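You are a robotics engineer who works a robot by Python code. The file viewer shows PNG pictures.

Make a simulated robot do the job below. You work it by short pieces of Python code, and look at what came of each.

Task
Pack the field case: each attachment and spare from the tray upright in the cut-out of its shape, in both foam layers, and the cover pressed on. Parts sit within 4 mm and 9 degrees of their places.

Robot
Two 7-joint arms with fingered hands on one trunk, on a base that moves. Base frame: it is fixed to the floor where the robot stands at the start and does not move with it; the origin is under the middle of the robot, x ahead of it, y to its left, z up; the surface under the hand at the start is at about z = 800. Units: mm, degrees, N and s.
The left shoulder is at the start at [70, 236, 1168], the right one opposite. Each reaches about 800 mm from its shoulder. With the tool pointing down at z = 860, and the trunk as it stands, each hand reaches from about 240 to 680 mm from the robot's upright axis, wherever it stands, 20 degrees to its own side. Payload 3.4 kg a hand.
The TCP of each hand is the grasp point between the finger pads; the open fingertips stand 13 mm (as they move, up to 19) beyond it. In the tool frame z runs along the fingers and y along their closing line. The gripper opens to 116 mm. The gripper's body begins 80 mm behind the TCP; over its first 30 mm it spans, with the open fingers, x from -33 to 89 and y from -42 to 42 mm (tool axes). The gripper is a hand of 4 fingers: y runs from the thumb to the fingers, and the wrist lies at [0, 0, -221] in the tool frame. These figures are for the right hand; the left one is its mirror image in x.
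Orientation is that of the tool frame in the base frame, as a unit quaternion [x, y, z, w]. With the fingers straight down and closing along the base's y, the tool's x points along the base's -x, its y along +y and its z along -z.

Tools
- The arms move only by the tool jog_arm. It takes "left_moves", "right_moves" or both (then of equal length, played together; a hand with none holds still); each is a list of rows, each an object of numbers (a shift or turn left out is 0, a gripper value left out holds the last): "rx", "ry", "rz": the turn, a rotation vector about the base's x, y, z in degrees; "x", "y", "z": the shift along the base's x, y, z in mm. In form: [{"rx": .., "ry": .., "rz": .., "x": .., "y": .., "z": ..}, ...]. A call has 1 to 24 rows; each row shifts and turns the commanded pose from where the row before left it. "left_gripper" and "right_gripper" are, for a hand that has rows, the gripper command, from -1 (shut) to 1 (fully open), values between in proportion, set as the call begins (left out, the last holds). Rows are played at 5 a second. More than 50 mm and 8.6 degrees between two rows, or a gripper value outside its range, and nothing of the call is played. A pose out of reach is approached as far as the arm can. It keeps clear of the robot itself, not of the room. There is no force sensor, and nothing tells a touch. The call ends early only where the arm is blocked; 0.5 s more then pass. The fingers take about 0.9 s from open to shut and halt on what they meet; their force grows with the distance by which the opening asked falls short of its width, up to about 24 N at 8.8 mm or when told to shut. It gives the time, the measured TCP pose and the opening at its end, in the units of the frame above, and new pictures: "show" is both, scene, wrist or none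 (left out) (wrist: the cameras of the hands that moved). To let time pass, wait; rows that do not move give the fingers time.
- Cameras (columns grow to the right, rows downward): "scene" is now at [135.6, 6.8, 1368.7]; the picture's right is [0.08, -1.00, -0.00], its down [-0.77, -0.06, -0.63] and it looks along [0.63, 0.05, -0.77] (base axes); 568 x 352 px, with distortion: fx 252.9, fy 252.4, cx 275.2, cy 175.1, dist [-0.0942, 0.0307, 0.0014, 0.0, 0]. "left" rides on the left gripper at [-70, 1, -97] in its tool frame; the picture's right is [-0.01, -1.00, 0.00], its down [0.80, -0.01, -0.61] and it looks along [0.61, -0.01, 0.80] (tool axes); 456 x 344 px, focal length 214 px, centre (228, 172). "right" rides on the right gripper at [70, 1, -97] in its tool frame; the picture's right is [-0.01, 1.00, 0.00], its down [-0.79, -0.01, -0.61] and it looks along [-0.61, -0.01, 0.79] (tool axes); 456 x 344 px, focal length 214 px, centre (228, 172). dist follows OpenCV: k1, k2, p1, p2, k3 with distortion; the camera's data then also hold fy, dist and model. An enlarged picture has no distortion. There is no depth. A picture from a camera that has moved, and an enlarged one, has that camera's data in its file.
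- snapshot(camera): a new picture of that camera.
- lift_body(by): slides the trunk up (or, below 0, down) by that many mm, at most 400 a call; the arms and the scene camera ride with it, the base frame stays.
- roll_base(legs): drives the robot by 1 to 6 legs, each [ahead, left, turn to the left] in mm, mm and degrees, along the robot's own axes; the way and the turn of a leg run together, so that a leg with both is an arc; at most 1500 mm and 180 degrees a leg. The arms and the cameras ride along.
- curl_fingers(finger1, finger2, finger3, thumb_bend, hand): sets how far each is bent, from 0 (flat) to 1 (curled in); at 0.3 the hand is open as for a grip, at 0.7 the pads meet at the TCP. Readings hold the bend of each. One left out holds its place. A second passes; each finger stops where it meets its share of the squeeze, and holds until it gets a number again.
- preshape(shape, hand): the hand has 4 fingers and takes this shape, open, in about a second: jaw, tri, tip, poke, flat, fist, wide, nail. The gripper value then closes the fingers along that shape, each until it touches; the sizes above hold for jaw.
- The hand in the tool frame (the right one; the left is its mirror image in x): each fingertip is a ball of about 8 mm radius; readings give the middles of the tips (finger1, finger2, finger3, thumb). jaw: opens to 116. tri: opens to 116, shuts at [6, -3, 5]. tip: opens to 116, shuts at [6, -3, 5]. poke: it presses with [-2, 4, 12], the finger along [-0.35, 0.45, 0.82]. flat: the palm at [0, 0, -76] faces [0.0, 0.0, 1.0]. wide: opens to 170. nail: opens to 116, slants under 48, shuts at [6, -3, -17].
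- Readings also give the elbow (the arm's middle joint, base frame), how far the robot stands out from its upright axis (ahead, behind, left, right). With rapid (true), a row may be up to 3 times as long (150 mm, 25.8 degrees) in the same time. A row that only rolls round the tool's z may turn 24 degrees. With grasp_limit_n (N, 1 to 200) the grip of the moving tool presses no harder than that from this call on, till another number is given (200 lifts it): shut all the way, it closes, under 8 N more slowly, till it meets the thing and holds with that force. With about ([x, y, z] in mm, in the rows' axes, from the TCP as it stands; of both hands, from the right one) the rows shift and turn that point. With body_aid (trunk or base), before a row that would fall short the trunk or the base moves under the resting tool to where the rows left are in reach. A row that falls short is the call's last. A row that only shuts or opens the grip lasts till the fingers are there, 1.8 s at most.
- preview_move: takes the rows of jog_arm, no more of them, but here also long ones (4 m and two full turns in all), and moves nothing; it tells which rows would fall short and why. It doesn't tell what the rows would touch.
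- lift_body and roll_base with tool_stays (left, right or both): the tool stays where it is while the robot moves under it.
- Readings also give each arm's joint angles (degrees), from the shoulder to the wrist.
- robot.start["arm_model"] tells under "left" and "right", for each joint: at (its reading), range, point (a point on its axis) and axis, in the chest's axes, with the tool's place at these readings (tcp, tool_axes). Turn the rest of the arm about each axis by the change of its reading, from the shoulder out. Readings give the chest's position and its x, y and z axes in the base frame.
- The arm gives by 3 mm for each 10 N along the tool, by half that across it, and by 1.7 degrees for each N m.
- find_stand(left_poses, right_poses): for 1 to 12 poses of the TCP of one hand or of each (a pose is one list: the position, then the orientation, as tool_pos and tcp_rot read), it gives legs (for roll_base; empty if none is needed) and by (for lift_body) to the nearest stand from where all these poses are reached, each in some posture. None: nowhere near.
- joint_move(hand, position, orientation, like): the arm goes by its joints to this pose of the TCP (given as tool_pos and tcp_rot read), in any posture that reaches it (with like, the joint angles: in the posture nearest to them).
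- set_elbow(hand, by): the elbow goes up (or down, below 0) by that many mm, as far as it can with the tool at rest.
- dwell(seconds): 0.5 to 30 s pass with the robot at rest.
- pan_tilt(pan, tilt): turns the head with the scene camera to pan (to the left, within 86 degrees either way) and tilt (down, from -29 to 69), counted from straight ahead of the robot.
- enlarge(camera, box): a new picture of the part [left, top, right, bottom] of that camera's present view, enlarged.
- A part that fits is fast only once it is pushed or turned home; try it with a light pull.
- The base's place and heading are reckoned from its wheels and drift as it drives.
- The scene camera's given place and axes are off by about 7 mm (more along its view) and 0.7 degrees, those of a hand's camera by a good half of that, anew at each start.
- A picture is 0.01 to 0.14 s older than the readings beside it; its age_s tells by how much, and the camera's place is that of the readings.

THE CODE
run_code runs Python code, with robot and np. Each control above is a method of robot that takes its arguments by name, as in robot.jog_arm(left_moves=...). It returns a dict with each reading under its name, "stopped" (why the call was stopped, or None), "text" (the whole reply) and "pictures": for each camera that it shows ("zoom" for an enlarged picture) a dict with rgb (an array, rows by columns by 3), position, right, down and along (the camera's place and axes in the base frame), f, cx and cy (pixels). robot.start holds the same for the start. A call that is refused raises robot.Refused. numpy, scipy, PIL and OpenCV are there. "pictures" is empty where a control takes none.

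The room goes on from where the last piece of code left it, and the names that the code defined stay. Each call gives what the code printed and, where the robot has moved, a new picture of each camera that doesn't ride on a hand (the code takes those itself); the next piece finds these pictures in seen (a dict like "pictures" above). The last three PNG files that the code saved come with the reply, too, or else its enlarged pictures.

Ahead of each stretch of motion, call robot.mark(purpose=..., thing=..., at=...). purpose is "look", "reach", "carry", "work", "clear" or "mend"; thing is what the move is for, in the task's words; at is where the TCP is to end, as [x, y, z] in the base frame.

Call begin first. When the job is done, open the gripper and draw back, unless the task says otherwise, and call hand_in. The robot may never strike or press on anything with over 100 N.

Request:
begin()

```text
The code runs in /workdir/runs/start0.
clock: 0.0
left_tool_pos: [468.1, 208.9, 1098.2]
left_tcp_rot: [0.0, 1.0, 0.0, -0.001]
left_finger_gap: 115.9
left_shape: jaw
left_bend: [0.3, 0.3, 0.3, 0.3]
left_fingertips: [[-19.0, 66.4, 5.4], [19.0, 65.8, 5.1], [19.3, -66.7, 4.9], [-19.0, -65.9, 5.0]]
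left_joint angles: [92.3, 45.2, -65.9, 97.5, -84.7, 115.2, -36.2]
left_elbow: [281.3, 412.6, 1191.1]
right_tool_pos: [464.4, -196.3, 1108.1]
right_tcp_rot: [0.0, 1.0, 0.0, -0.001]
right_finger_gap: 115.9
right_shape: jaw
right_bend: [0.3, 0.3, 0.3, 0.3]
right_fingertips: [[18.8, 66.0, 5.1], [-19.2, 66.2, 5.0], [-19.3, -65.8, 5.5], [18.8, -65.6, 4.7]]
right_joint angles: [95.0, 43.6, -67.4, 97.2, -82.6, 115.2, 145.9]
right_elbow: [284.9, -407.4, 1198.9]
trunk travel left (down, up): [-675.0, 265.0]
robot x, y, heading: [0.0, 1.5, 0.2]
stands out: [564.0, 263.0, 486.0, 479.0]
chest position: [4.2, -0.6, 1168.1]
chest axes: [[1.0, 0.0, -0.003], [0.0, 1.0, 0.0], [0.003, 0.0, 1.0]]
head pan, tilt: [4.7, 50.4]
at 0 s; pictures: scene
```

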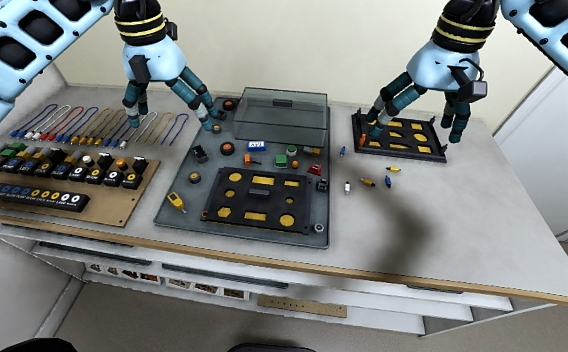

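```python
print(robot.start.keys())
print(robot.start['arm_model'])
from PIL import Image
def save(p,name):
    Image.fromarray(p['rgb']).save(name)
r=robot.enlarge(camera='scene',box=[140,70,350,260]); z1=r['pictures']['zoom']; save(z1,'z1.png')
r=robot.enlarge(camera='scene',box=[320,90,470,210]); z2=r['pictures']['zoom']; save(z2,'z2.png')
print({k:v for k,v in z2.items() if k!='rgb'}, z2['rgb'].shape)
print({k:v for k,v in robot.start['pictures']['scene'].items() if k!='rgb'})
```

```text
dict_keys(['stopped', 'text', 'clock', 'left_tool_pos', 'left_tcp_rot', 'left_finger_gap', 'left_shape', 'left_bend', 'left_fingertips', 'left_joint angles', 'left_elbow', 'right_tool_pos', 'right_tcp_rot', 'right_finger_gap', 'right_shape', 'right_bend', 'right_fingertips', 'right_joint angles', 'right_elbow', 'trunk travel left (down, up)', 'robot x, y, heading', 'stands out', 'chest position', 'chest axes', 'head pan, tilt', 'pictures', 'arm_model'])
{'left': {'at': [92.31, 45.2, -65.87, 97.49, -84.7, 115.23, -36.18], 'range': [[-66.0, 170.0], [-23.0, 147.0], [-147.0, 147.0], [2.0, 144.0], [-164.0, 164.0], [-115.0, 115.0], [-172.0, 172.0]], 'point': [[66.5, 169.1, 0.3], [66.5, 236.0, 0.3], [124.2, 294.3, 2.8], [277.1, 411.7, 21.2], [351.1, 358.5, 65.3], [460.9, 207.9, 153.8], [461.2, 207.9, 98.8]], 'axis': [[0.0, -1.0, 0.0], [-0.0434, 0.0, 0.9991], [-0.7039, -0.7096, -0.0306], [0.3294, -0.288, -0.8992], [-0.5321, 0.7301, -0.4287], [0.8071, 0.5905, 0.0039], [-0.0048, 0.0, 1.0]], 'slides': [False, False, False, False, False, False, False], 'tcp': [462.0, 207.9, -67.6], 'tool_axes': [[-1.0, -0.0002, -0.0048], [-0.0002, 1.0, 0.0], [0.0048, 0.0, -1.0]]}, 'right': {'at': [95.04, 43.62, -67.41, 97.16, -82.63, 115.23, 145.91], 'range': [[-66.0, 170.0], [-23.0, 147.0], [-147.0, 147.0], [2.0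, 144.0], [-164.0, 164.0], [-115.0, 115.0], [-172.0, 172.0]], 'point': [[66.5, -169.2, 0.3], [66.5, -236.1, 0.3], [125.6, -292.7, 5.7], [280.9, -405.6, 30.9], [352.5, -350.1, 76.0], [456.8, -195.5, 164.4], [457.0, -195.5, 109.4]], 'axis': [[0.0, -1.0, 0.0], [0.0908, 0.0, -0.9959], [0.7209, -0.6899, 0.0657], [-0.3477, -0.2781, 0.8954], [0.505, 0.7491, 0.4287], [-0.8281, 0.5606, -0.0043], [0.0051, -0.0001, -1.0]], 'slides': [False, False, False, False, False, False, False], 'tcp': [457.9, -195.5, -57.0], 'tool_axes': [[-1.0, 0.0001, -0.0051], [0.0001, 1.0, -0.0001], [0.0051, -0.0001, -1.0]]}}
{'position': array([ 135.6,    6.8, 1368.7]), 'right': array([ 8.220e-02, -9.966e-01, -2.000e-04]), 'down': array([-0.7701, -0.0634, -0.6348]), 'along': array([ 0.6327,  0.0523, -0.7727]), 'f': 697.8, 'cx': -63.0, 'cy': 250.1, 'age_s': 0.094} (351, 568, 3)
{'position': array([ 135.6,    6.8, 1368.7]), 'right': array([ 8.220e-02, -9.966e-01, -2.000e-04]), 'down': array([-0.7701, -0.0634, -0.6348]), 'along': array([ 0.6327,  0.0523, -0.7727]), 'f': 252.9, 'cx': 275.2, 'cy': 175.1, 'fy': 252.4, 'dist': array([-0.0942,  0.0307,  0.0014,  0.    ,  0.    ]), 'model': 'radial', 'age_s': 0.094}
at 0 s; pictures: z1.png, z2.png
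```

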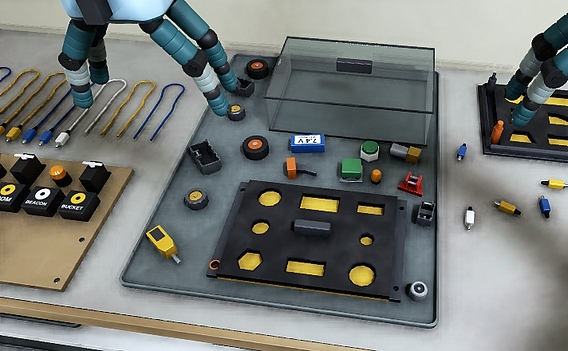

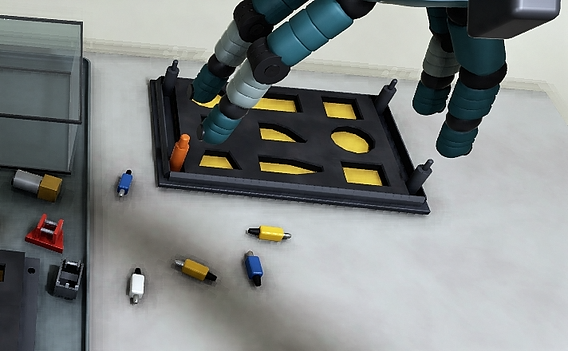

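```python
import cv2
def zoom(cam,box,name=None,up=2):
    r=robot.enlarge(camera=cam,box=box); z=r['pictures']['zoom']
    if name:
        im=cv2.resize(z['rgb'],None,fx=up,fy=up,interpolation=cv2.INTER_CUBIC)
        Image.fromarray(im).save(name)
    return z
za=zoom('scene',[240,130,335,195],'a.png')
zb=zoom('scene',[165,130,265,220],'b.png')
zc=zoom('scene',[195,160,330,245],'c.png')
for z in (za,zb,zc): print(z['rgb'].shape,z['f'],z['cx'],z['cy'])
```

```text
(351, 568, 3) 1351.2 217.2 243.8
(351, 568, 3) 964.0 517.6 176.3
(351, 568, 3) 1027.7 336.9 62.2
at 0 s; pictures: a.png, b.png, c.png
```

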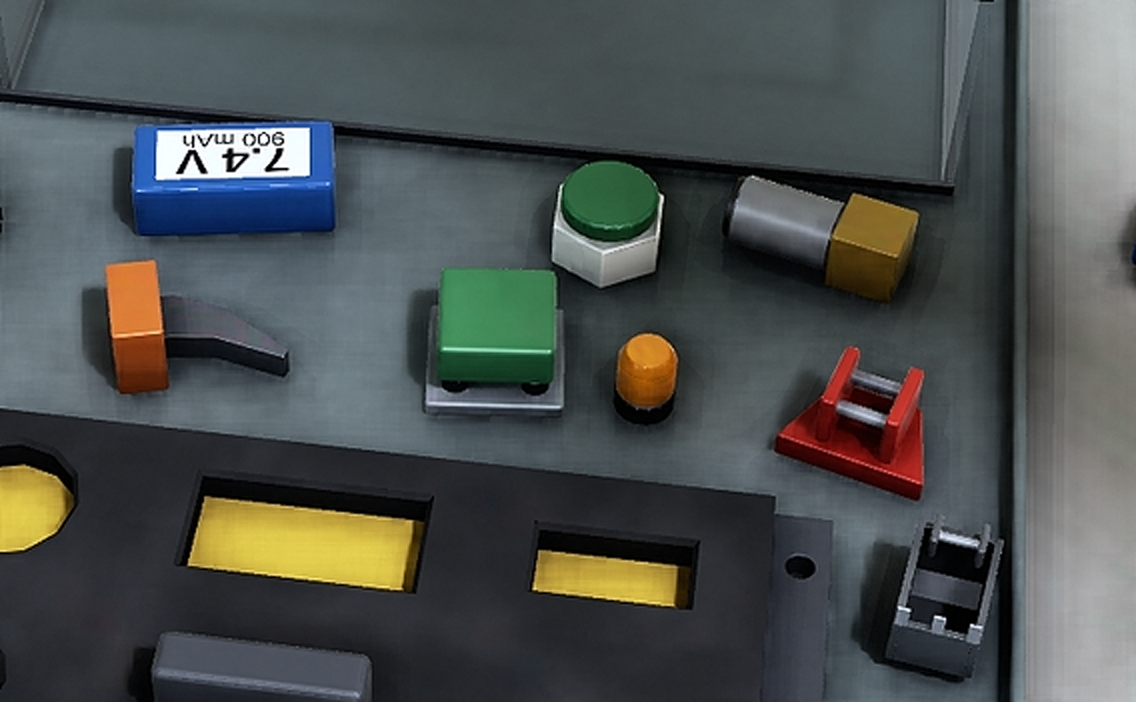

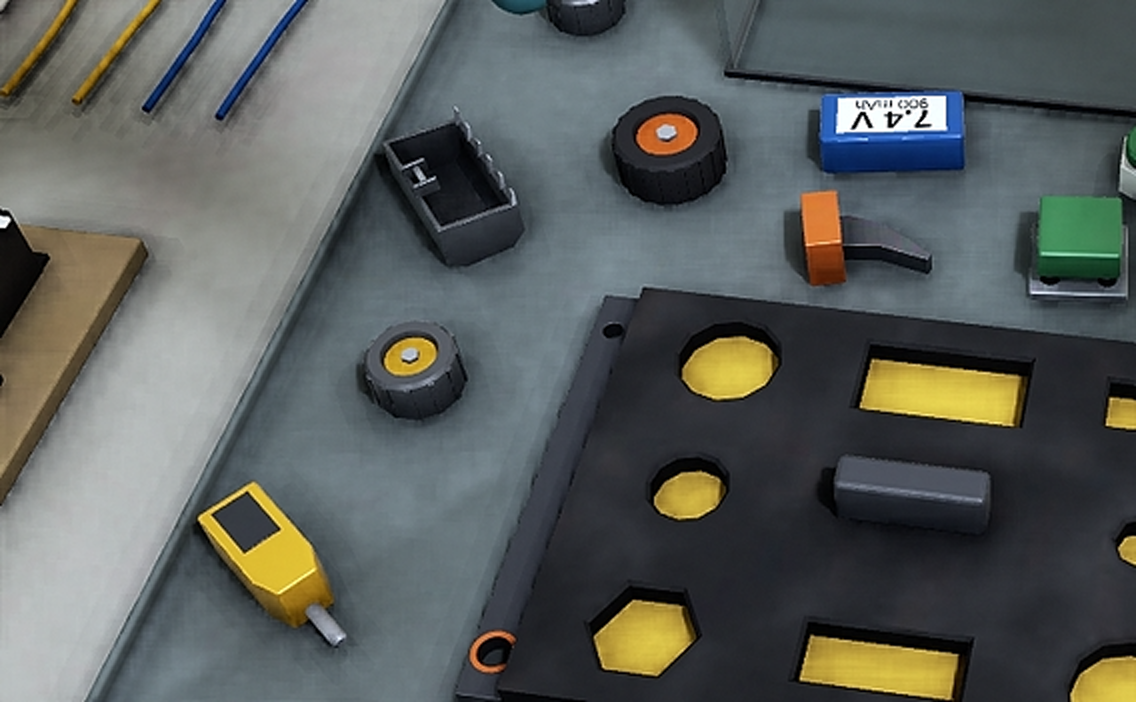

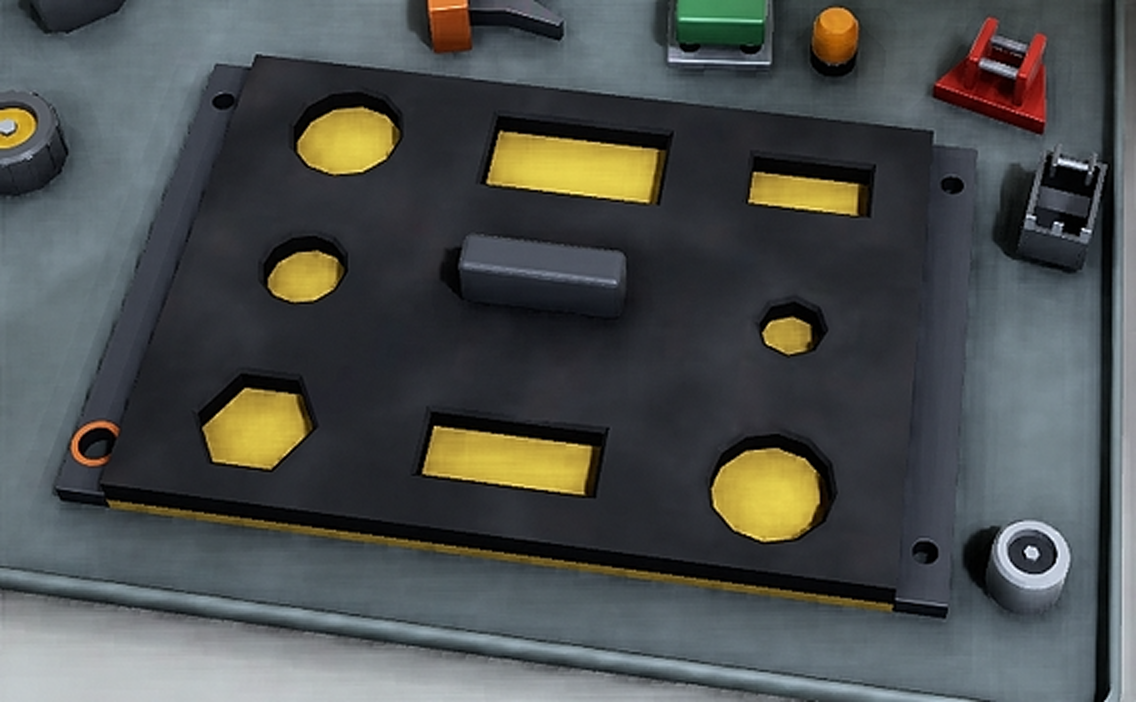

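```python
zd=zoom('scene',[195,80,290,145],'a.png')
ze=zoom('scene',[345,100,455,172],'b.png')
L=robot.snapshot(camera='left')['pictures']['left'];R=robot.snapshot(camera='right')['pictures']['right']
im=np.hstack([L['rgb'],R['rgb']]); Image.fromarray(cv2.resize(im,None,fx=1.7,fy=1.7,interpolation=cv2.INTER_CUBIC)).save('c.png')
for p in (L,R): print({k:v for k,v in p.items() if k!='rgb'})
```

```text
{'position': array([ 538.4,  207.8, 1194.1]), 'right': array([ 0.0096, -1.    , -0.0015]), 'down': array([-0.7942, -0.0085,  0.6075]), 'along': array([-0.6076, -0.0046, -0.7943]), 'f': 213.7, 'cx': 228.0, 'cy': 172.0, 'age_s': 0.108}
{'position': array([ 396.5, -195.2, 1205.3]), 'right': array([ 1.06e-02,  1.00e+00, -2.00e-04]), 'down': array([ 0.7965, -0.0083,  0.6045]), 'along': array([ 0.6045, -0.0065, -0.7965]), 'f': 213.7, 'cx': 228.0, 'cy': 172.0, 'age_s': 0.116}
at 0 s; pictures: a.png, b.png, c.png
```

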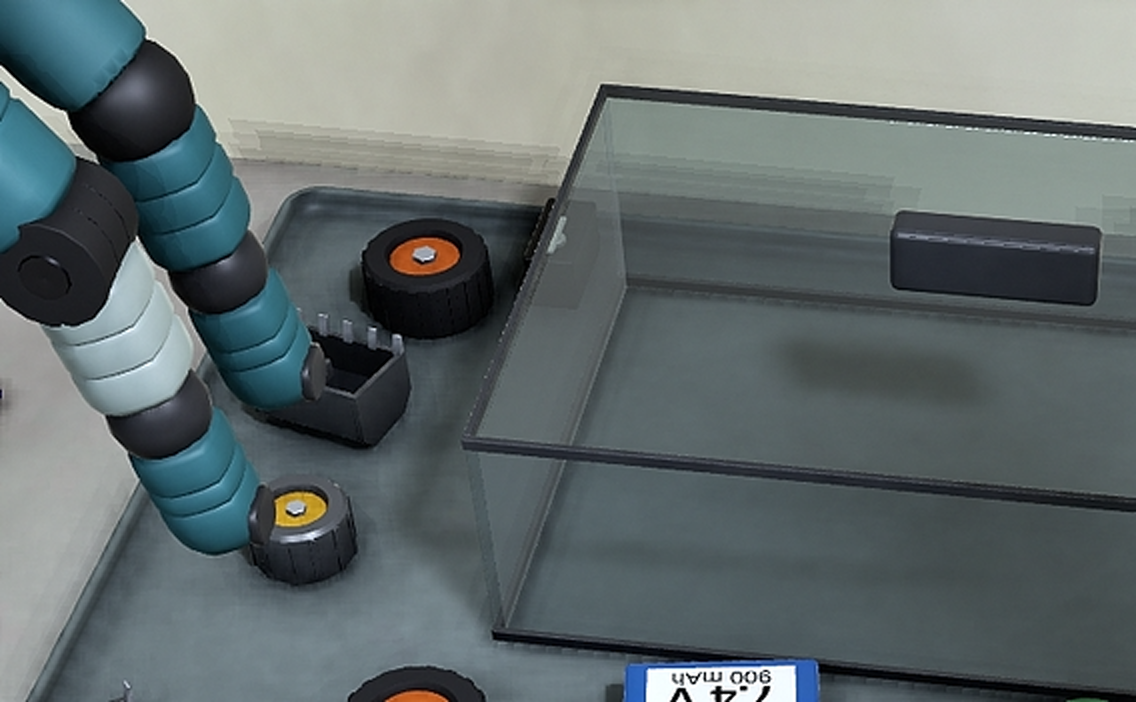

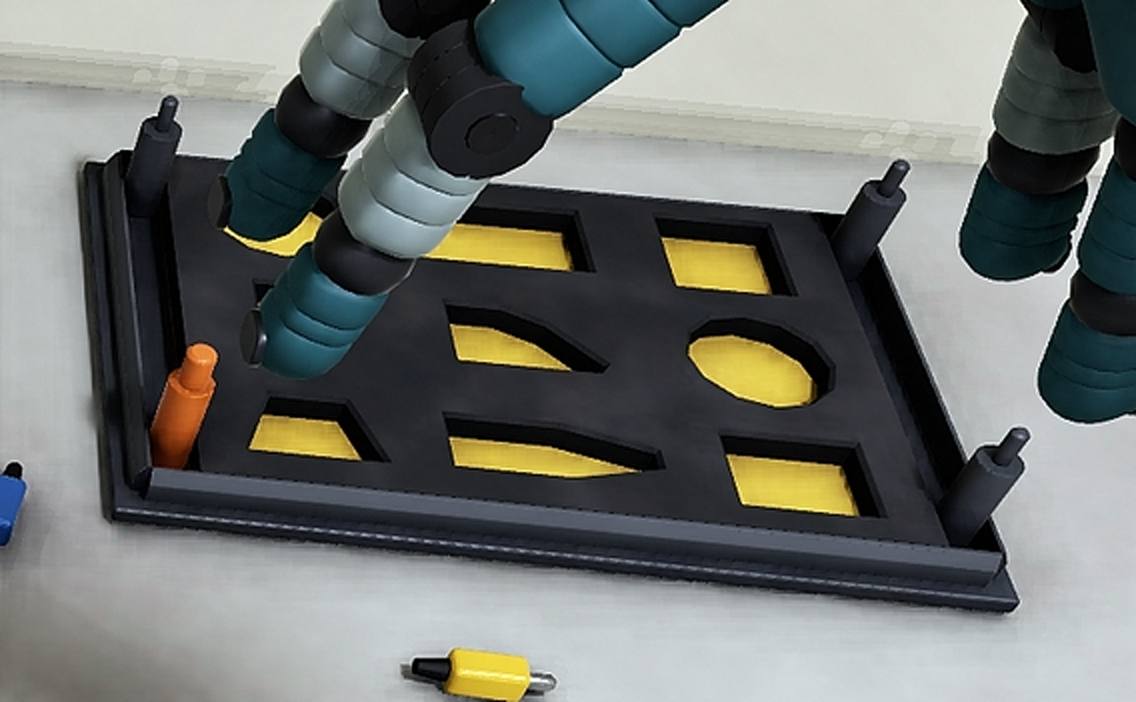

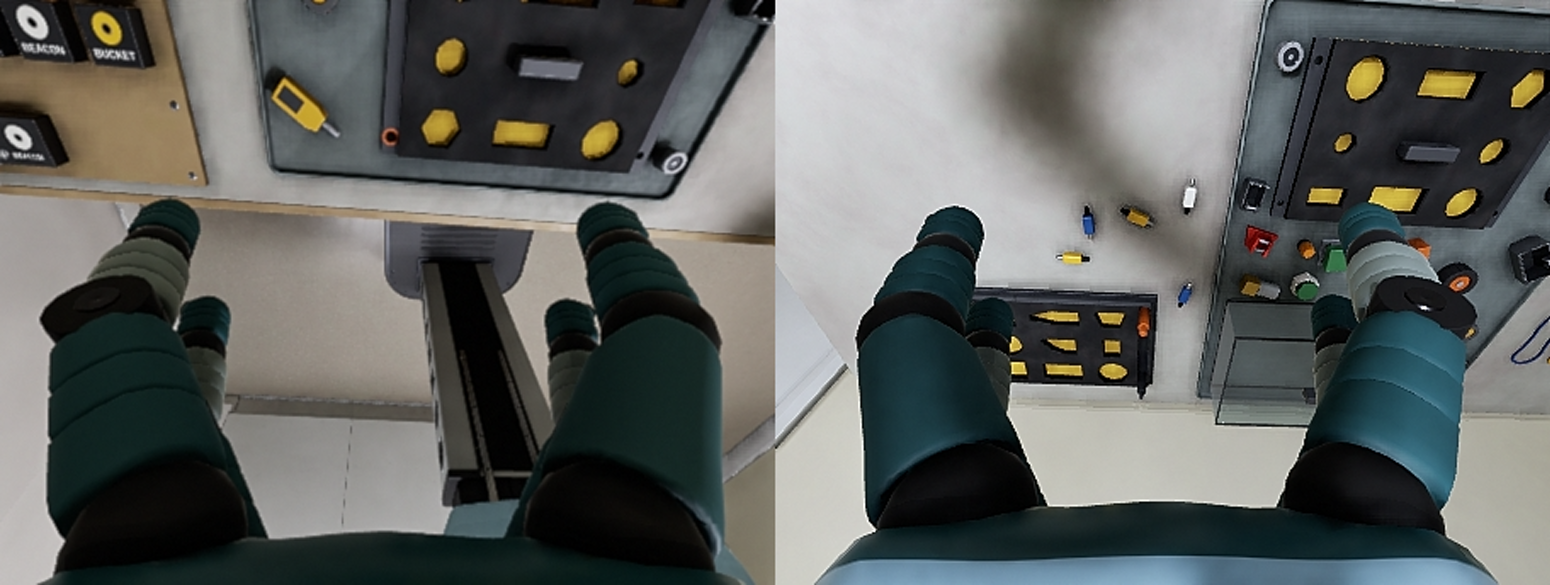

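```python
from scipy.spatial.transform import Rotation as Rot
S0=robot.start['pictures']['scene']
def ray(p,u,v):
    if 'dist' in p and p['dist'] is not None:
        K=np.array([[p['f'],0,p['cx']],[0,p.get('fy',p['f']),p['cy']],[0,0,1]])
        x,y=cv2.undistortPointsIter(np.array([[[u,v]]],float),K,np.array(p['dist']),None,None,(3,50,1e-9))[0,0]
    else:
        x=(u-p['cx'])/p['f'];y=(v-p['cy'])/p['f']
    d=np.array(p['along'])+x*np.array(p['right'])+y*np.array(p['down'])
    return np.array(p['position'],float),d/np.linalg.norm(d)
def hit(p,u,v,z):
    o,d=ray(p,u,v); return o+d*(z-o[2])/d[2]
np.set_printoptions(precision=1,suppress=True,linewidth=160)
for n,(u,v) in dict(trayFL=(153,224),trayFR=(328,248),trayBR=(330,103),trayBL=(216,96),tableF1=(0,222),tableF2=(560,298),tableB=(480,117),caseFL=(354,152),caseFR=(447,163),caseBL=(351,114),wheelB=(228,105),hammer=(176,202),roller=(319,230),covFL=(234,138),covFR=(325,146)).items():
    print(n,hit(S0,u,v,800))
def ortho(p,x0,x1,y0,y1,z,s=2.0):
    # top view: up is +x, left is +y
    H=int((x1-x0)*s);W=int((y1-y0)*s)
    X=x1-(np.arange(H)+.5)/s;Y=y1-(np.arange(W)+.5)/s
    P=np.stack([np.repeat(X[:,None],W,1),np.repeat(Y[None],H,0),np.full((H,W),z)],-1)
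    uv=proj(p,P.reshape(-1,3)).reshape(H,W,2).astype(np.float32)
    return cv2.remap(p['rgb'],uv[...,0],uv[...,1],cv2.INTER_CUBIC)
def proj(p,P):
    P=np.atleast_2d(P)-np.array(p['position'])
    z=P@np.array(p['along']);x=P@np.array(p['right'])/z;y=P@np.array(p['down'])/z
    if 'dist' in p and p['dist'] is not None:
        k1,k2,p1,p2,k3=p['dist'];r2=x*x+y*y;g=1+k1*r2+k2*r2**2+k3*r2**3
        x,y=x*g+2*p1*x*y+p2*(r2+2*x*x),y*g+p1*(r2+2*y*y)+2*p2*x*y
    return np.stack([p['cx']+p['f']*x,p['cy']+p.get('fy',p['f'])*y],-1)
Image.fromarray(ortho(S0,250,950,-600,450,800,1.2)).save('a.png')
```

```text
trayFL [413.8 344.2 800. ]
trayFR [388.1 -98.  800. ]
trayBR [ 979.3 -136.2  800. ]
trayBL [991.2 315.1 800. ]
tableF1 [378.7 771.4 800. ]
tableF2 [ 306.3 -604.9  800. ]
tableB [ 957.4 -718.5  800. ]
caseFL [ 717.  -196.7  800. ]
caseFR [ 696.  -491.9  800. ]
caseBL [ 916.7 -210.1  800. ]
wheelB [933.4 253.9 800. ]
hammer [485.  305.8 800. ]
roller [434.1 -77.6 800. ]
covFL [749.7 195.1 800. ]
covFR [ 736.2 -105.1  800. ]
at 0 s; pictures: a.png
```

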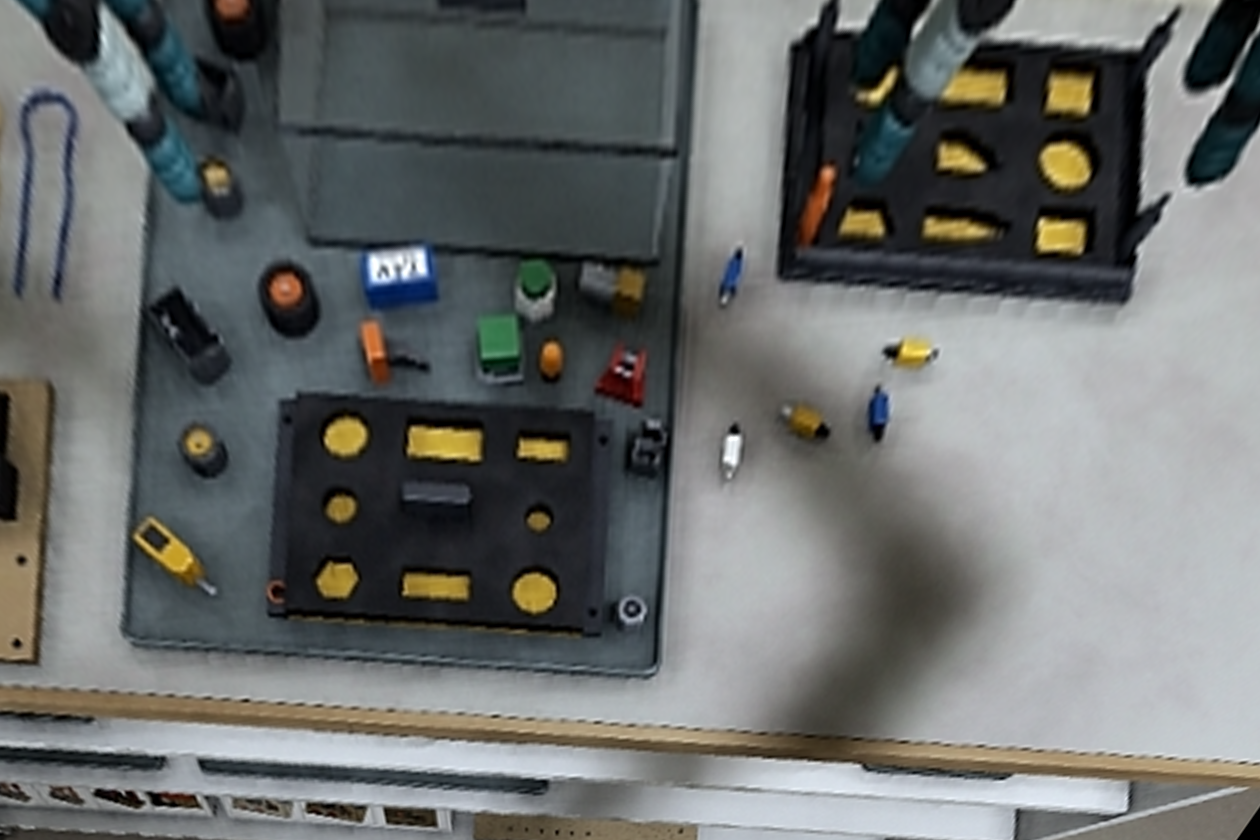

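```python
qd=[0,1,0,0]
def P(x,y,z,q=qd): return [x,y,z]+list(q)
for name,kw in dict(case=dict(right_poses=[P(750,-250,830),P(880,-250,830),P(880,-440,830),P(740,-440,830)]),
   one=dict(right_poses=[P(800,-340,830)]),
   wheel=dict(left_poses=[P(920,250,830)]),
   cover=dict(right_poses=[P(830,40,920)]),
   ).items():
    try:
        r=robot.find_stand(**kw); print(name,r['text'])
    except Exception as e: print(name,e)
zoom('scene',[180,240,380,352],'a.png')
zoom('left',[180,90,380,330],'b.png')
for z in (0,100,200,300,400): print(z,hit(S0,268,343,z), hit(L,270,175,z))
```

```text
case legs: None
by: None
one legs: None
by: None
wheel legs: None
by: None
cover legs: [[75.0, 75.0, 0.0], [0.0, 0.0, 60.0]]
by: 0.0
0 [248.   49.8   0. ] [-398.7  -97.9    0. ]
100 [239.8  46.7 100. ] [-320.2  -72.3  100. ]
200 [231.6  43.5 200. ] [-241.7  -46.7  200. ]
300 [223.4  40.4 300. ] [-163.2  -21.1  300. ]
400 [215.2  37.2 400. ] [-84.8   4.5 400. ]
at 0 s; pictures: scene, a.png, b.png
```

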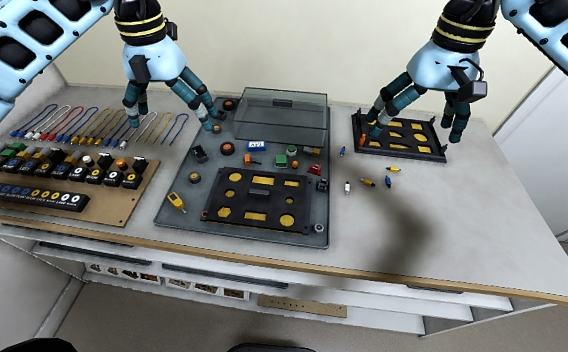

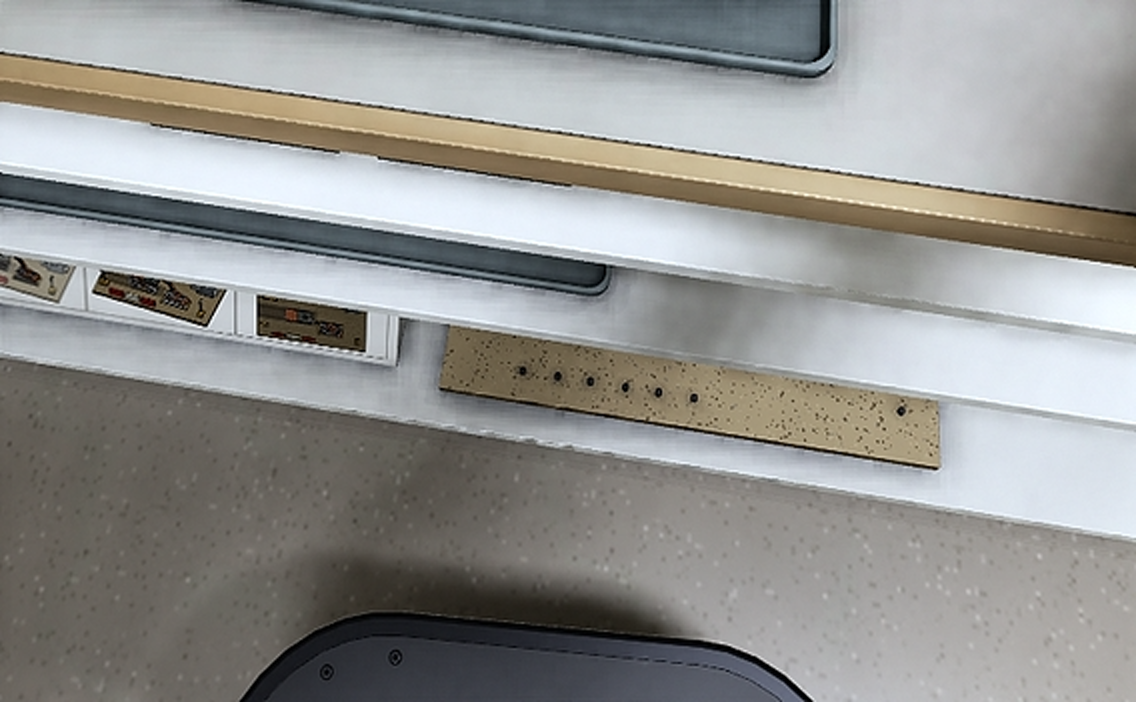

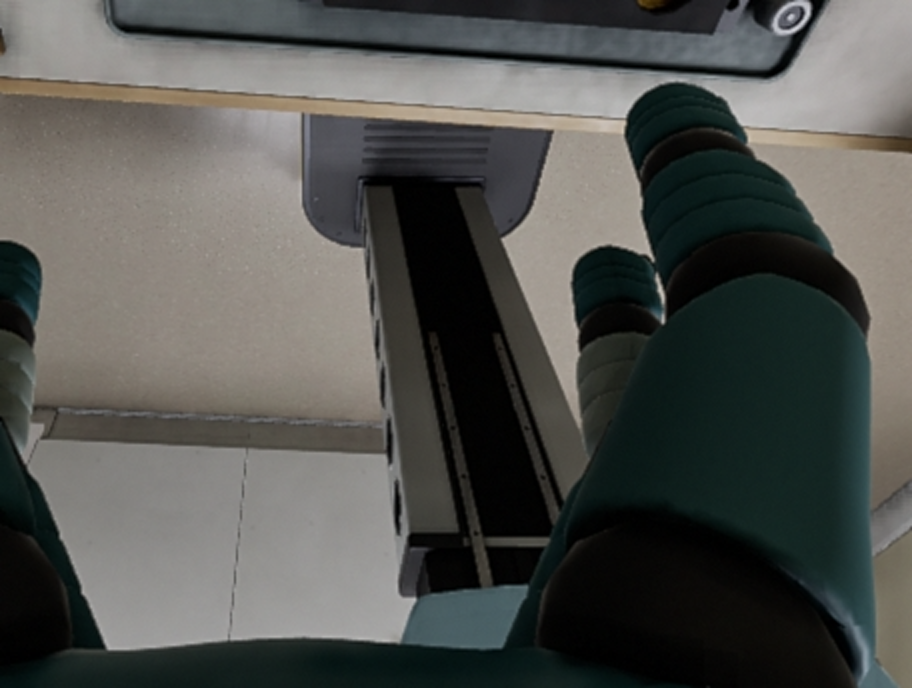

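```python
zr1=zoom('right',[100,140,260,260],'a.png')
zr2=zoom('right',[250,0,456,170],'b.png')
zl1=zoom('left',[200,0,456,130],'c.png')
```

```text
at 0 s; pictures: a.png, b.png, c.png
```

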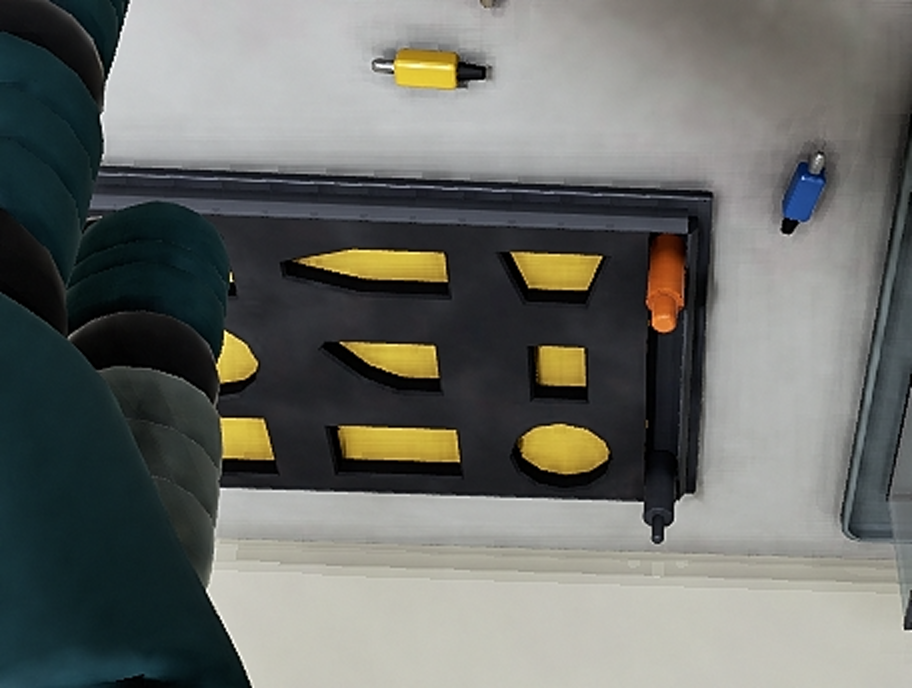

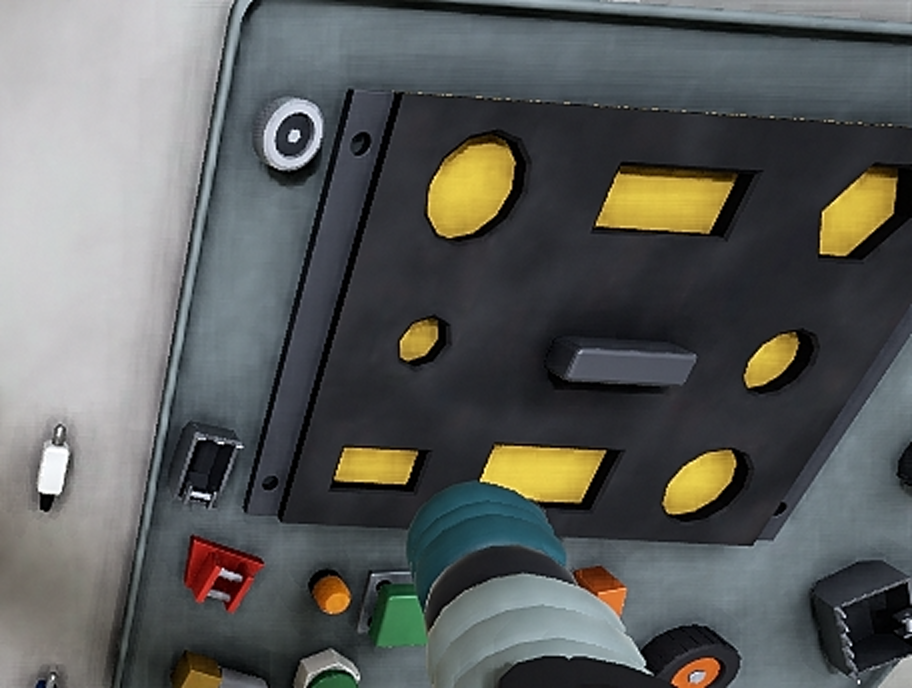

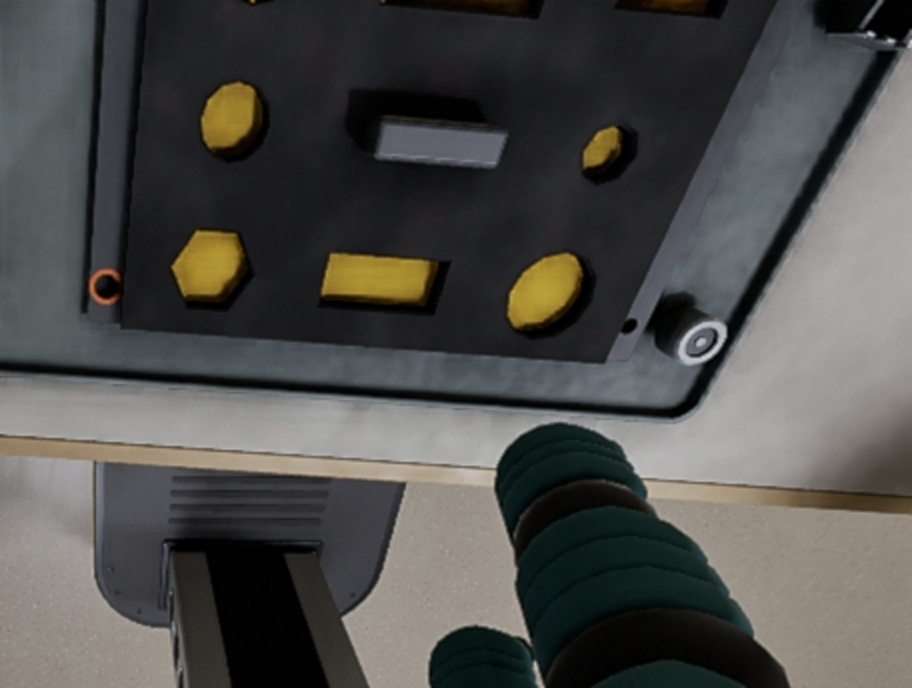

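```python
def U(z,u,v,up=2): return (z,(u+.5)/up-.5,(v+.5)/up-.5)
def tri(*obs):
    A=np.zeros((3,3));b=np.zeros(3);rs=[]
    for p,u,v in obs:
        o,d=ray(p,u,v);M=np.eye(3)-np.outer(d,d);A+=M;b+=M@o;rs.append((o,M))
    X=np.linalg.solve(A,b)
    return X,np.array([np.linalg.norm(M@(X-o)) for o,M in rs])
print('roller bolt',tri(U(zc,1031,552),U(zr2,293,135),U(zl1,701,342)))
print('hole FR',tri(U(zc,925,552),U(zr2,361,143),U(zl1,629,325)))
print('hole BR',tri(U(zc,952,184),U(zr2,269,483)))
print('hole BL',tri(U(zc,223,100),U(zr2,780,509)))
print('hole FL',tri(U(zc,96,443),U(zl1,105,287)))
print('foam corner FR',tri(U(zc,896,588),U(zr2,402,93),U(zl1,606,362)))
print('foam corner BR',tri(U(zc,934,130),U(zr2,283,521)))
print('handle FL top',tri(U(zc,460,256),U(zr2,696,352),U(zl1,375,160)))
print('orange pin',tri(U(ze,202,350),U(zr1,665,324)))
print('pin BL',tri(U(ze,170,100),U(zr1,657,538)))
print('breaker cut corner',tri(U(ze,443,466),U(zr1,451,253)),tri(U(ze,443,412),U(zr1,451,297)))
print('case corner',tri(U(ze,112,520),U(zr1,711,192)))
print('plug tip',tri(U(ze,553,682),U(zr1,374,65)))
print('tray FR',tri(U(zc,1100,700),U(zr2,240,0),U(zl1,690,418)))
```

```text
roller bolt (array([425.5, -78.6, 825.9]), array([5.5, 4.9, 2.4]))
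hole FR (array([429.4, -48.7, 814.1]), array([5.4, 4.6, 2.3]))
hole BR (array([576.3, -55.9, 801.5]), array([4.7, 4.7]))
hole BL (array([593.5, 206. , 800.6]), array([4.6, 4.6]))
hole FL (array([443.5, 207.1, 823.1]), array([2.1, 2.1]))
foam corner FR (array([413.5, -40. , 821. ]), array([5.6, 4.7, 2.3]))
foam corner BR (array([592.4, -48.5, 810.8]), array([4.6, 4.6]))
handle FL top (array([501.8,  98.7, 841.7]), array([8. , 6.9, 3.5]))
orange pin (array([ 749.7, -223.8,  841.9]), array([4.8, 4.8]))
pin BL (array([ 910.8, -236.6,  828. ]), array([4.5, 4.5]))
breaker cut corner (array([ 744.2, -317.8,  801.3]), array([5.1, 5.1])) (array([ 765.9, -320.2,  806.3]), array([5.2, 5.2]))
case corner (array([ 723. , -204.6,  786.6]), array([4.6, 4.6]))
plug tip (array([ 643.8, -330.8,  806. ]), array([4.7, 4.7]))
tray FR (array([ 385.3, -100. ,  815.9]), array([7.5, 7.2, 4.1]))
at 0 s; pictures: none, as the robot has not moved
```

```python
for z in (100,150,200,250,300,350):
    print(z,'left edge',hit(*U(zl1,95,470),z),hit(*U(zl1,95,560),z),'right edge',hit(*U(zl1,405,487),z),hit(*U(zl1,388,550),z),'rear',hit(*U(zl1,165,626),z), 'front',hit(S0,268,343,z))
print(proj(S0,[[70,236,1168],[70,236,1230],[130,236,1200]]))
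AM=robot.start['arm_model']
def fk(side,q):
    m=AM[side];Rm=np.eye(3);t=np.zeros(3);pts=[]
    for i in range(7):
        a=np.array(m['axis'][i]);a=a/np.linalg.norm(a);p=np.array(m['point'][i])
        pts.append(Rm@p+t)
        Ri=Rot.from_rotvec(a*np.radians(q[i]-m['at'][i])).as_matrix()
        t=Rm@(p-Ri@p)+t;Rm=Rm@Ri
    return Rm@np.array(m['tcp'])+t, Rm@np.array(m['tool_axes']).T, pts
print(fk('right',AM['right']['at']))
print(fk('right',[0,0,0,0,0,0,0]))
for kw in [dict(right_poses=[P(800,-340,830,[1,0,0,0])]),dict(right_poses=[P(900,0,830,[1,0,0,0])]),dict(right_poses=[P(860,0,830,[1,0,0,0])]),dict(left_poses=[P(860,0,830)]),dict(left_poses=[P(800,-340,830)]),dict(right_poses=[P(860,0,830)]),dict(right_poses=[P(900,100,830)])]:
    print(kw,robot.find_stand(**kw)['text'])
```

```text
100 left edge [-13.3 212.6 100. ] [-183.4  211.7  100. ] right edge [ -38.1 -285.1  100. ] [-157.8 -286.4  100. ] rear [-326.6   82.6  100. ] front [239.8  46.7 100. ]
150 left edge [ 12.  212.4 150. ] [-150.4  211.5  150. ] right edge [ -11.8 -262.5  150. ] [-126.  -263.8  150. ] rear [-287.    88.3  150. ] front [235.7  45.1 150. ]
200 left edge [ 37.2 212.1 200. ] [-117.4  211.3  200. ] right edge [  14.6 -240.   200. ] [ -94.2 -241.2  200. ] rear [-247.5   94.1  200. ] front [231.6  43.5 200. ]
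250 left edge [ 62.4 211.9 250. ] [-84.4 211.1 250. ] right edge [  40.9 -217.5  250. ] [ -62.3 -218.6  250. ] rear [-208.    99.8  250. ] front [227.5  41.9 250. ]
300 left edge [ 87.6 211.7 300. ] [-51.4 211.  300. ] right edge [  67.3 -195.   300. ] [ -30.5 -196.1  300. ] rear [-168.4  105.5  300. ] front [223.4  40.4 300. ]
350 left edge [112.8 211.5 350. ] [-18.5 210.8 350. ] right edge [  93.6 -172.4  350. ] [   1.3 -173.5  350. ] rear [-128.9  111.2  350. ] front [219.3  38.8 350. ]
[[ -353.3   615.4]
 [-2809.6  1812.6]
 [ -148.2   355.1]]
(array([ 457.9, -195.5,  -57. ]), array([[-1.,  0.,  0.],
       [ 0.,  1., -0.],
       [-0., -0., -1.]]), [array([  66.5, -169.2,    0.3]), array([  66.5, -236.1,    0.3]), array([ 125.6, -292.7,    5.7]), array([ 280.9, -405.6,   30.9]), array([ 352.5, -350.1,   76. ]), array([ 456.8, -195.5,  164.4]), array([ 457. , -195.5,  109.4])])
(array([  69.1, -236.2, -798.1]), array([[-0.,  1.,  0.],
       [ 1.,  0., -0.],
       [-0.,  0., -1.]]), [array([  66.5, -169.2,    0.3]), array([  66.5, -236.1,    0.3]), array([  66.8, -236.1,  -81.7]), array([  96.1, -236.1, -273.1]), array([  67.7, -236.2, -370.3]), array([  68.4, -236.1, -576.7]), array([  68.6, -236.2, -631.7])])
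{'right_poses': [[800, -340, 830, 1, 0, 0, 0]]} legs: None
by: None
{'right_poses': [[900, 0, 830, 1, 0, 0, 0]]} legs: None
by: None
{'right_poses': [[860, 0, 830, 1, 0, 0, 0]]} legs: [[75.0, 0.0, 0.0], [0.0, 0.0, 60.0]]
by: -100.0
{'left_poses': [[860, 0, 830, 0, 1, 0, 0]]} legs: [[75.0, 0.0, 0.0], [0.0, 0.0, -60.0]]
by: -100.0
{'left_poses': [[800, -340, 830, 0, 1, 0, 0]]} legs: [[600.0, -1050.0, 0.0]]
by: -100.0
{'right_poses': [[860, 0, 830, 0, 1, 0, 0]]} legs: [[75.0, 0.0, 0.0], [0.0, 0.0, 60.0]]
by: -100.0
{'right_poses': [[900, 100, 830, 0, 1, 0, 0]]} legs: None
by: None
at 0 s; pictures: scene
```

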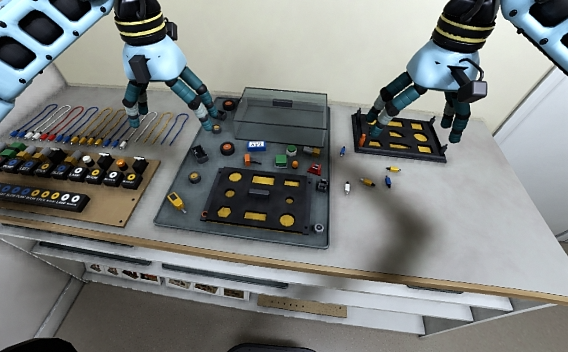

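```python
zs1=zoom('scene',[0,200,230,352],'a.png')
zs2=zoom('scene',[340,210,568,352],'b.png')
zs3=zoom('scene',[400,60,568,300],'c.png')
```

```text
at 0 s; pictures: a.png, b.png, c.png
```

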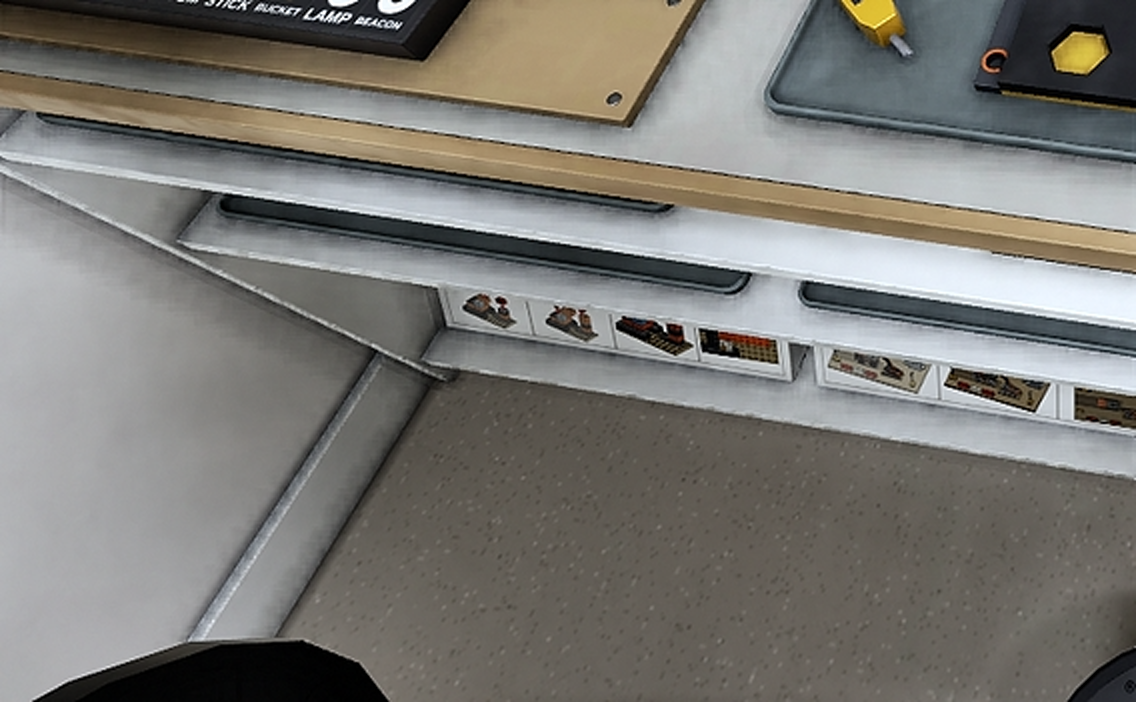

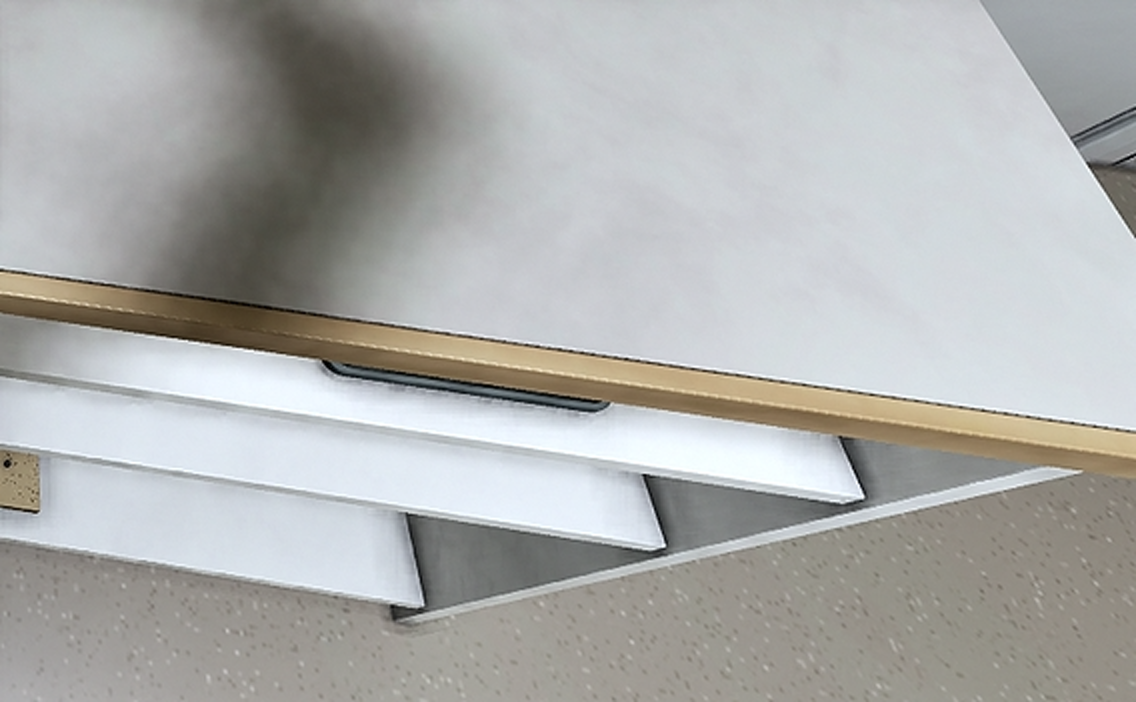

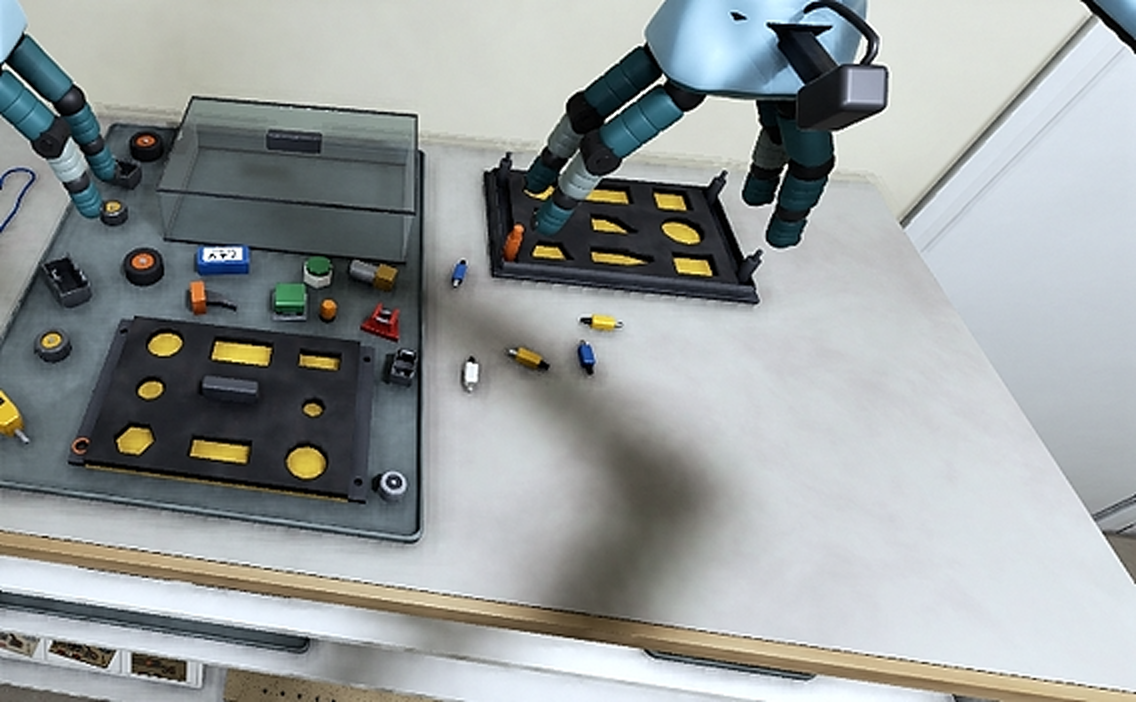

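```python
print('right panel foot',hit(*U(zs2,397,622),0),'left panel foot',hit(*U(zs1,452,378),0),'wall',hit(*U(zs1,430,385),0),hit(*U(zs1,280,635),0))
print('edge',hit(*U(zs1,0,88),800),hit(*U(zs1,1136,250),800),hit(*U(zs2,0,292),800),hit(*U(zs2,1136,457),800))
print('edge top',hit(*U(zs1,0,72),800),hit(*U(zs1,1136,232),800),hit(*U(zs2,0,271),800),hit(*U(zs2,1136,432),800))
for z in (60,80,100): print(z,hit(*U(zs2,422,606),z),hit(*U(zs1,425,360),z),hit(*U(zs1,1136,476),z))
from scipy.optimize import least_squares
def ik(side,pos,Rm,q0,w=0.02):
    rg=np.array(AM[side]['range'])
    def f(q):
        p,Rr,_=fk(side,q)
        return np.r_[p-pos,Rot.from_matrix(Rr@Rm.T).as_rotvec()*300,w*(q-q0)]
    s=least_squares(f,np.clip(q0,rg[:,0]+1,rg[:,1]-1),bounds=(rg[:,0],rg[:,1]),max_nfev=60)
    return s.x,np.linalg.norm(s.fun[:6])
def Rdown(yaw,tilt=0,az=0):
    # yaw: direction (deg, base frame) of tool x ; tilt of the fingers toward azimuth az
    R0=Rot.from_euler('z',yaw,degrees=True)*Rot.from_euler('x',180,degrees=True)
    ax=np.array([np.sin(np.radians(az)),-np.cos(np.radians(az)),0])
    return (Rot.from_rotvec(ax*np.radians(tilt))*R0).as_matrix()
print(Rdown(180),Rdown(0,30,0))
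```

```text
right panel foot [ 316.6 -666.4    0. ] left panel foot [ 425.1 1048.3   -0. ] wall [ 415.4 1069.9    0. ] [ 167.  1080.8    0. ]
edge [389.2 800.2 800. ] [347.9 112.3 800. ] [ 331.6 -120.9  800. ] [ 300.5 -618.9  800. ]
edge top [399.3 809.3 800. ] [357.7 114.1 800. ] [ 341.8 -121.7  800. ] [ 311.3 -626.1  800. ]
60 [ 323.7 -664.4   60. ] [ 428.7 1045.1   60. ] [377.3 205.3  60. ]
80 [ 320.8 -654.2   80. ] [ 424.2 1029.3   80. ] [373.6 202.2  80. ]
100 [ 317.9 -643.9  100. ] [ 419.7 1013.4  100. ] [369.9 199.2 100. ]
[[-1.  0.  0.]
 [ 0.  1.  0.]
 [ 0.  0. -1.]] [[ 0.9 -0.   0.5]
 [ 0.  -1.  -0. ]
 [ 0.5  0.  -0.9]]
at 0 s; pictures: none, as the robot has not moved
```

```python
import time, pickle
def mosaic(cam,box,k):
    """virtual pinhole picture of k-times zoom made of enlarged tiles"""
    W,H=(568,352) if cam=='scene' else (456,344)
    tw,th=W/k,H/k
    x0,y0,x1,y1=box
    nx=int(np.ceil((x1-x0-tw)/(tw*.88)))+1 if x1-x0>tw else 1
    ny=int(np.ceil((y1-y0-th)/(th*.88)))+1 if y1-y0>th else 1
    tiles=[]
    for yy in np.linspace(y0,max(y0,y1-th),ny):
        for xx in np.linspace(x0,max(x0,x1-tw),nx):
            tiles.append(robot.enlarge(camera=cam,box=[float(xx),float(yy),float(xx+tw),float(yy+th)])['pictures']['zoom'])
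    f=float(np.median([t['f'] for t in tiles]))
    lo=np.min([[(0-t['cx'])/t['f'],(0-t['cy'])/t['f']] for t in tiles],0)
    hi=np.max([[(t['rgb'].shape[1]-t['cx'])/t['f'],(t['rgb'].shape[0]-t['cy'])/t['f']] for t in tiles],0)
    cx,cy=-lo*f;Wm,Hm=((hi-lo)*f).astype(int)
    acc=np.zeros((Hm,Wm,3),np.float32);wt=np.zeros((Hm,Wm),np.float32)
    for t in tiles:
        s=f/t['f'];M=np.array([[s,0,cx-s*t['cx']],[0,s,cy-s*t['cy']]])
        h,w=t['rgb'].shape[:2]
        m=np.minimum(np.minimum(np.arange(w)+1,w-np.arange(w))[None],np.minimum(np.arange(h)+1,h-np.arange(h))[:,None]).clip(0,25).astype(np.float32)**2
        a=cv2.warpAffine(t['rgb'].astype(np.float32),M,(int(Wm),int(Hm)),flags=cv2.INTER_CUBIC,borderMode=cv2.BORDER_REPLICATE)
        mm=cv2.warpAffine(m,M,(int(Wm),int(Hm)))
        acc+=a*mm[...,None];wt+=mm
    p={kk:v for kk,v in tiles[0].items()}
    p.update(rgb=(acc/np.maximum(wt,1e-6)[...,None]).clip(0,255).astype(np.uint8),f=f,cx=cx,cy=cy,cam=cam)
    return p
t=time.time()
MS0=mosaic('scene',[145,80,460,255],5);print(time.time()-t,MS0['rgb'].shape,MS0['f'])
MR0=mosaic('right',[100,0,456,260],4);print(time.time()-t,MR0['rgb'].shape)
ML0=mosaic('left',[100,0,456,140],3);print(time.time()-t,ML0['rgb'].shape)
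save(MS0,'a.png');save(MR0,'b.png')
z=robot.enlarge(camera='right',box=[0,0,114,86])['pictures']['zoom'];print(z['f'],z['cx'],z['cy'],z['rgb'].shape)
z=robot.enlarge(camera='right',box=[342,258,456,344])['pictures']['zoom'];print(z['f'],z['cx'],z['cy'],z['rgb'].shape)
```

```text
4.844844102859497 (896, 1598, 3) 1219.6
9.511191129684448 (1040, 1424, 3)
10.942330121994019 (419, 1067, 3)
854.6 912.0 688.0 (344, 456, 3)
854.6 -456.0 -344.0 (344, 456, 3)
at 0 s; pictures: a.png, b.png
```

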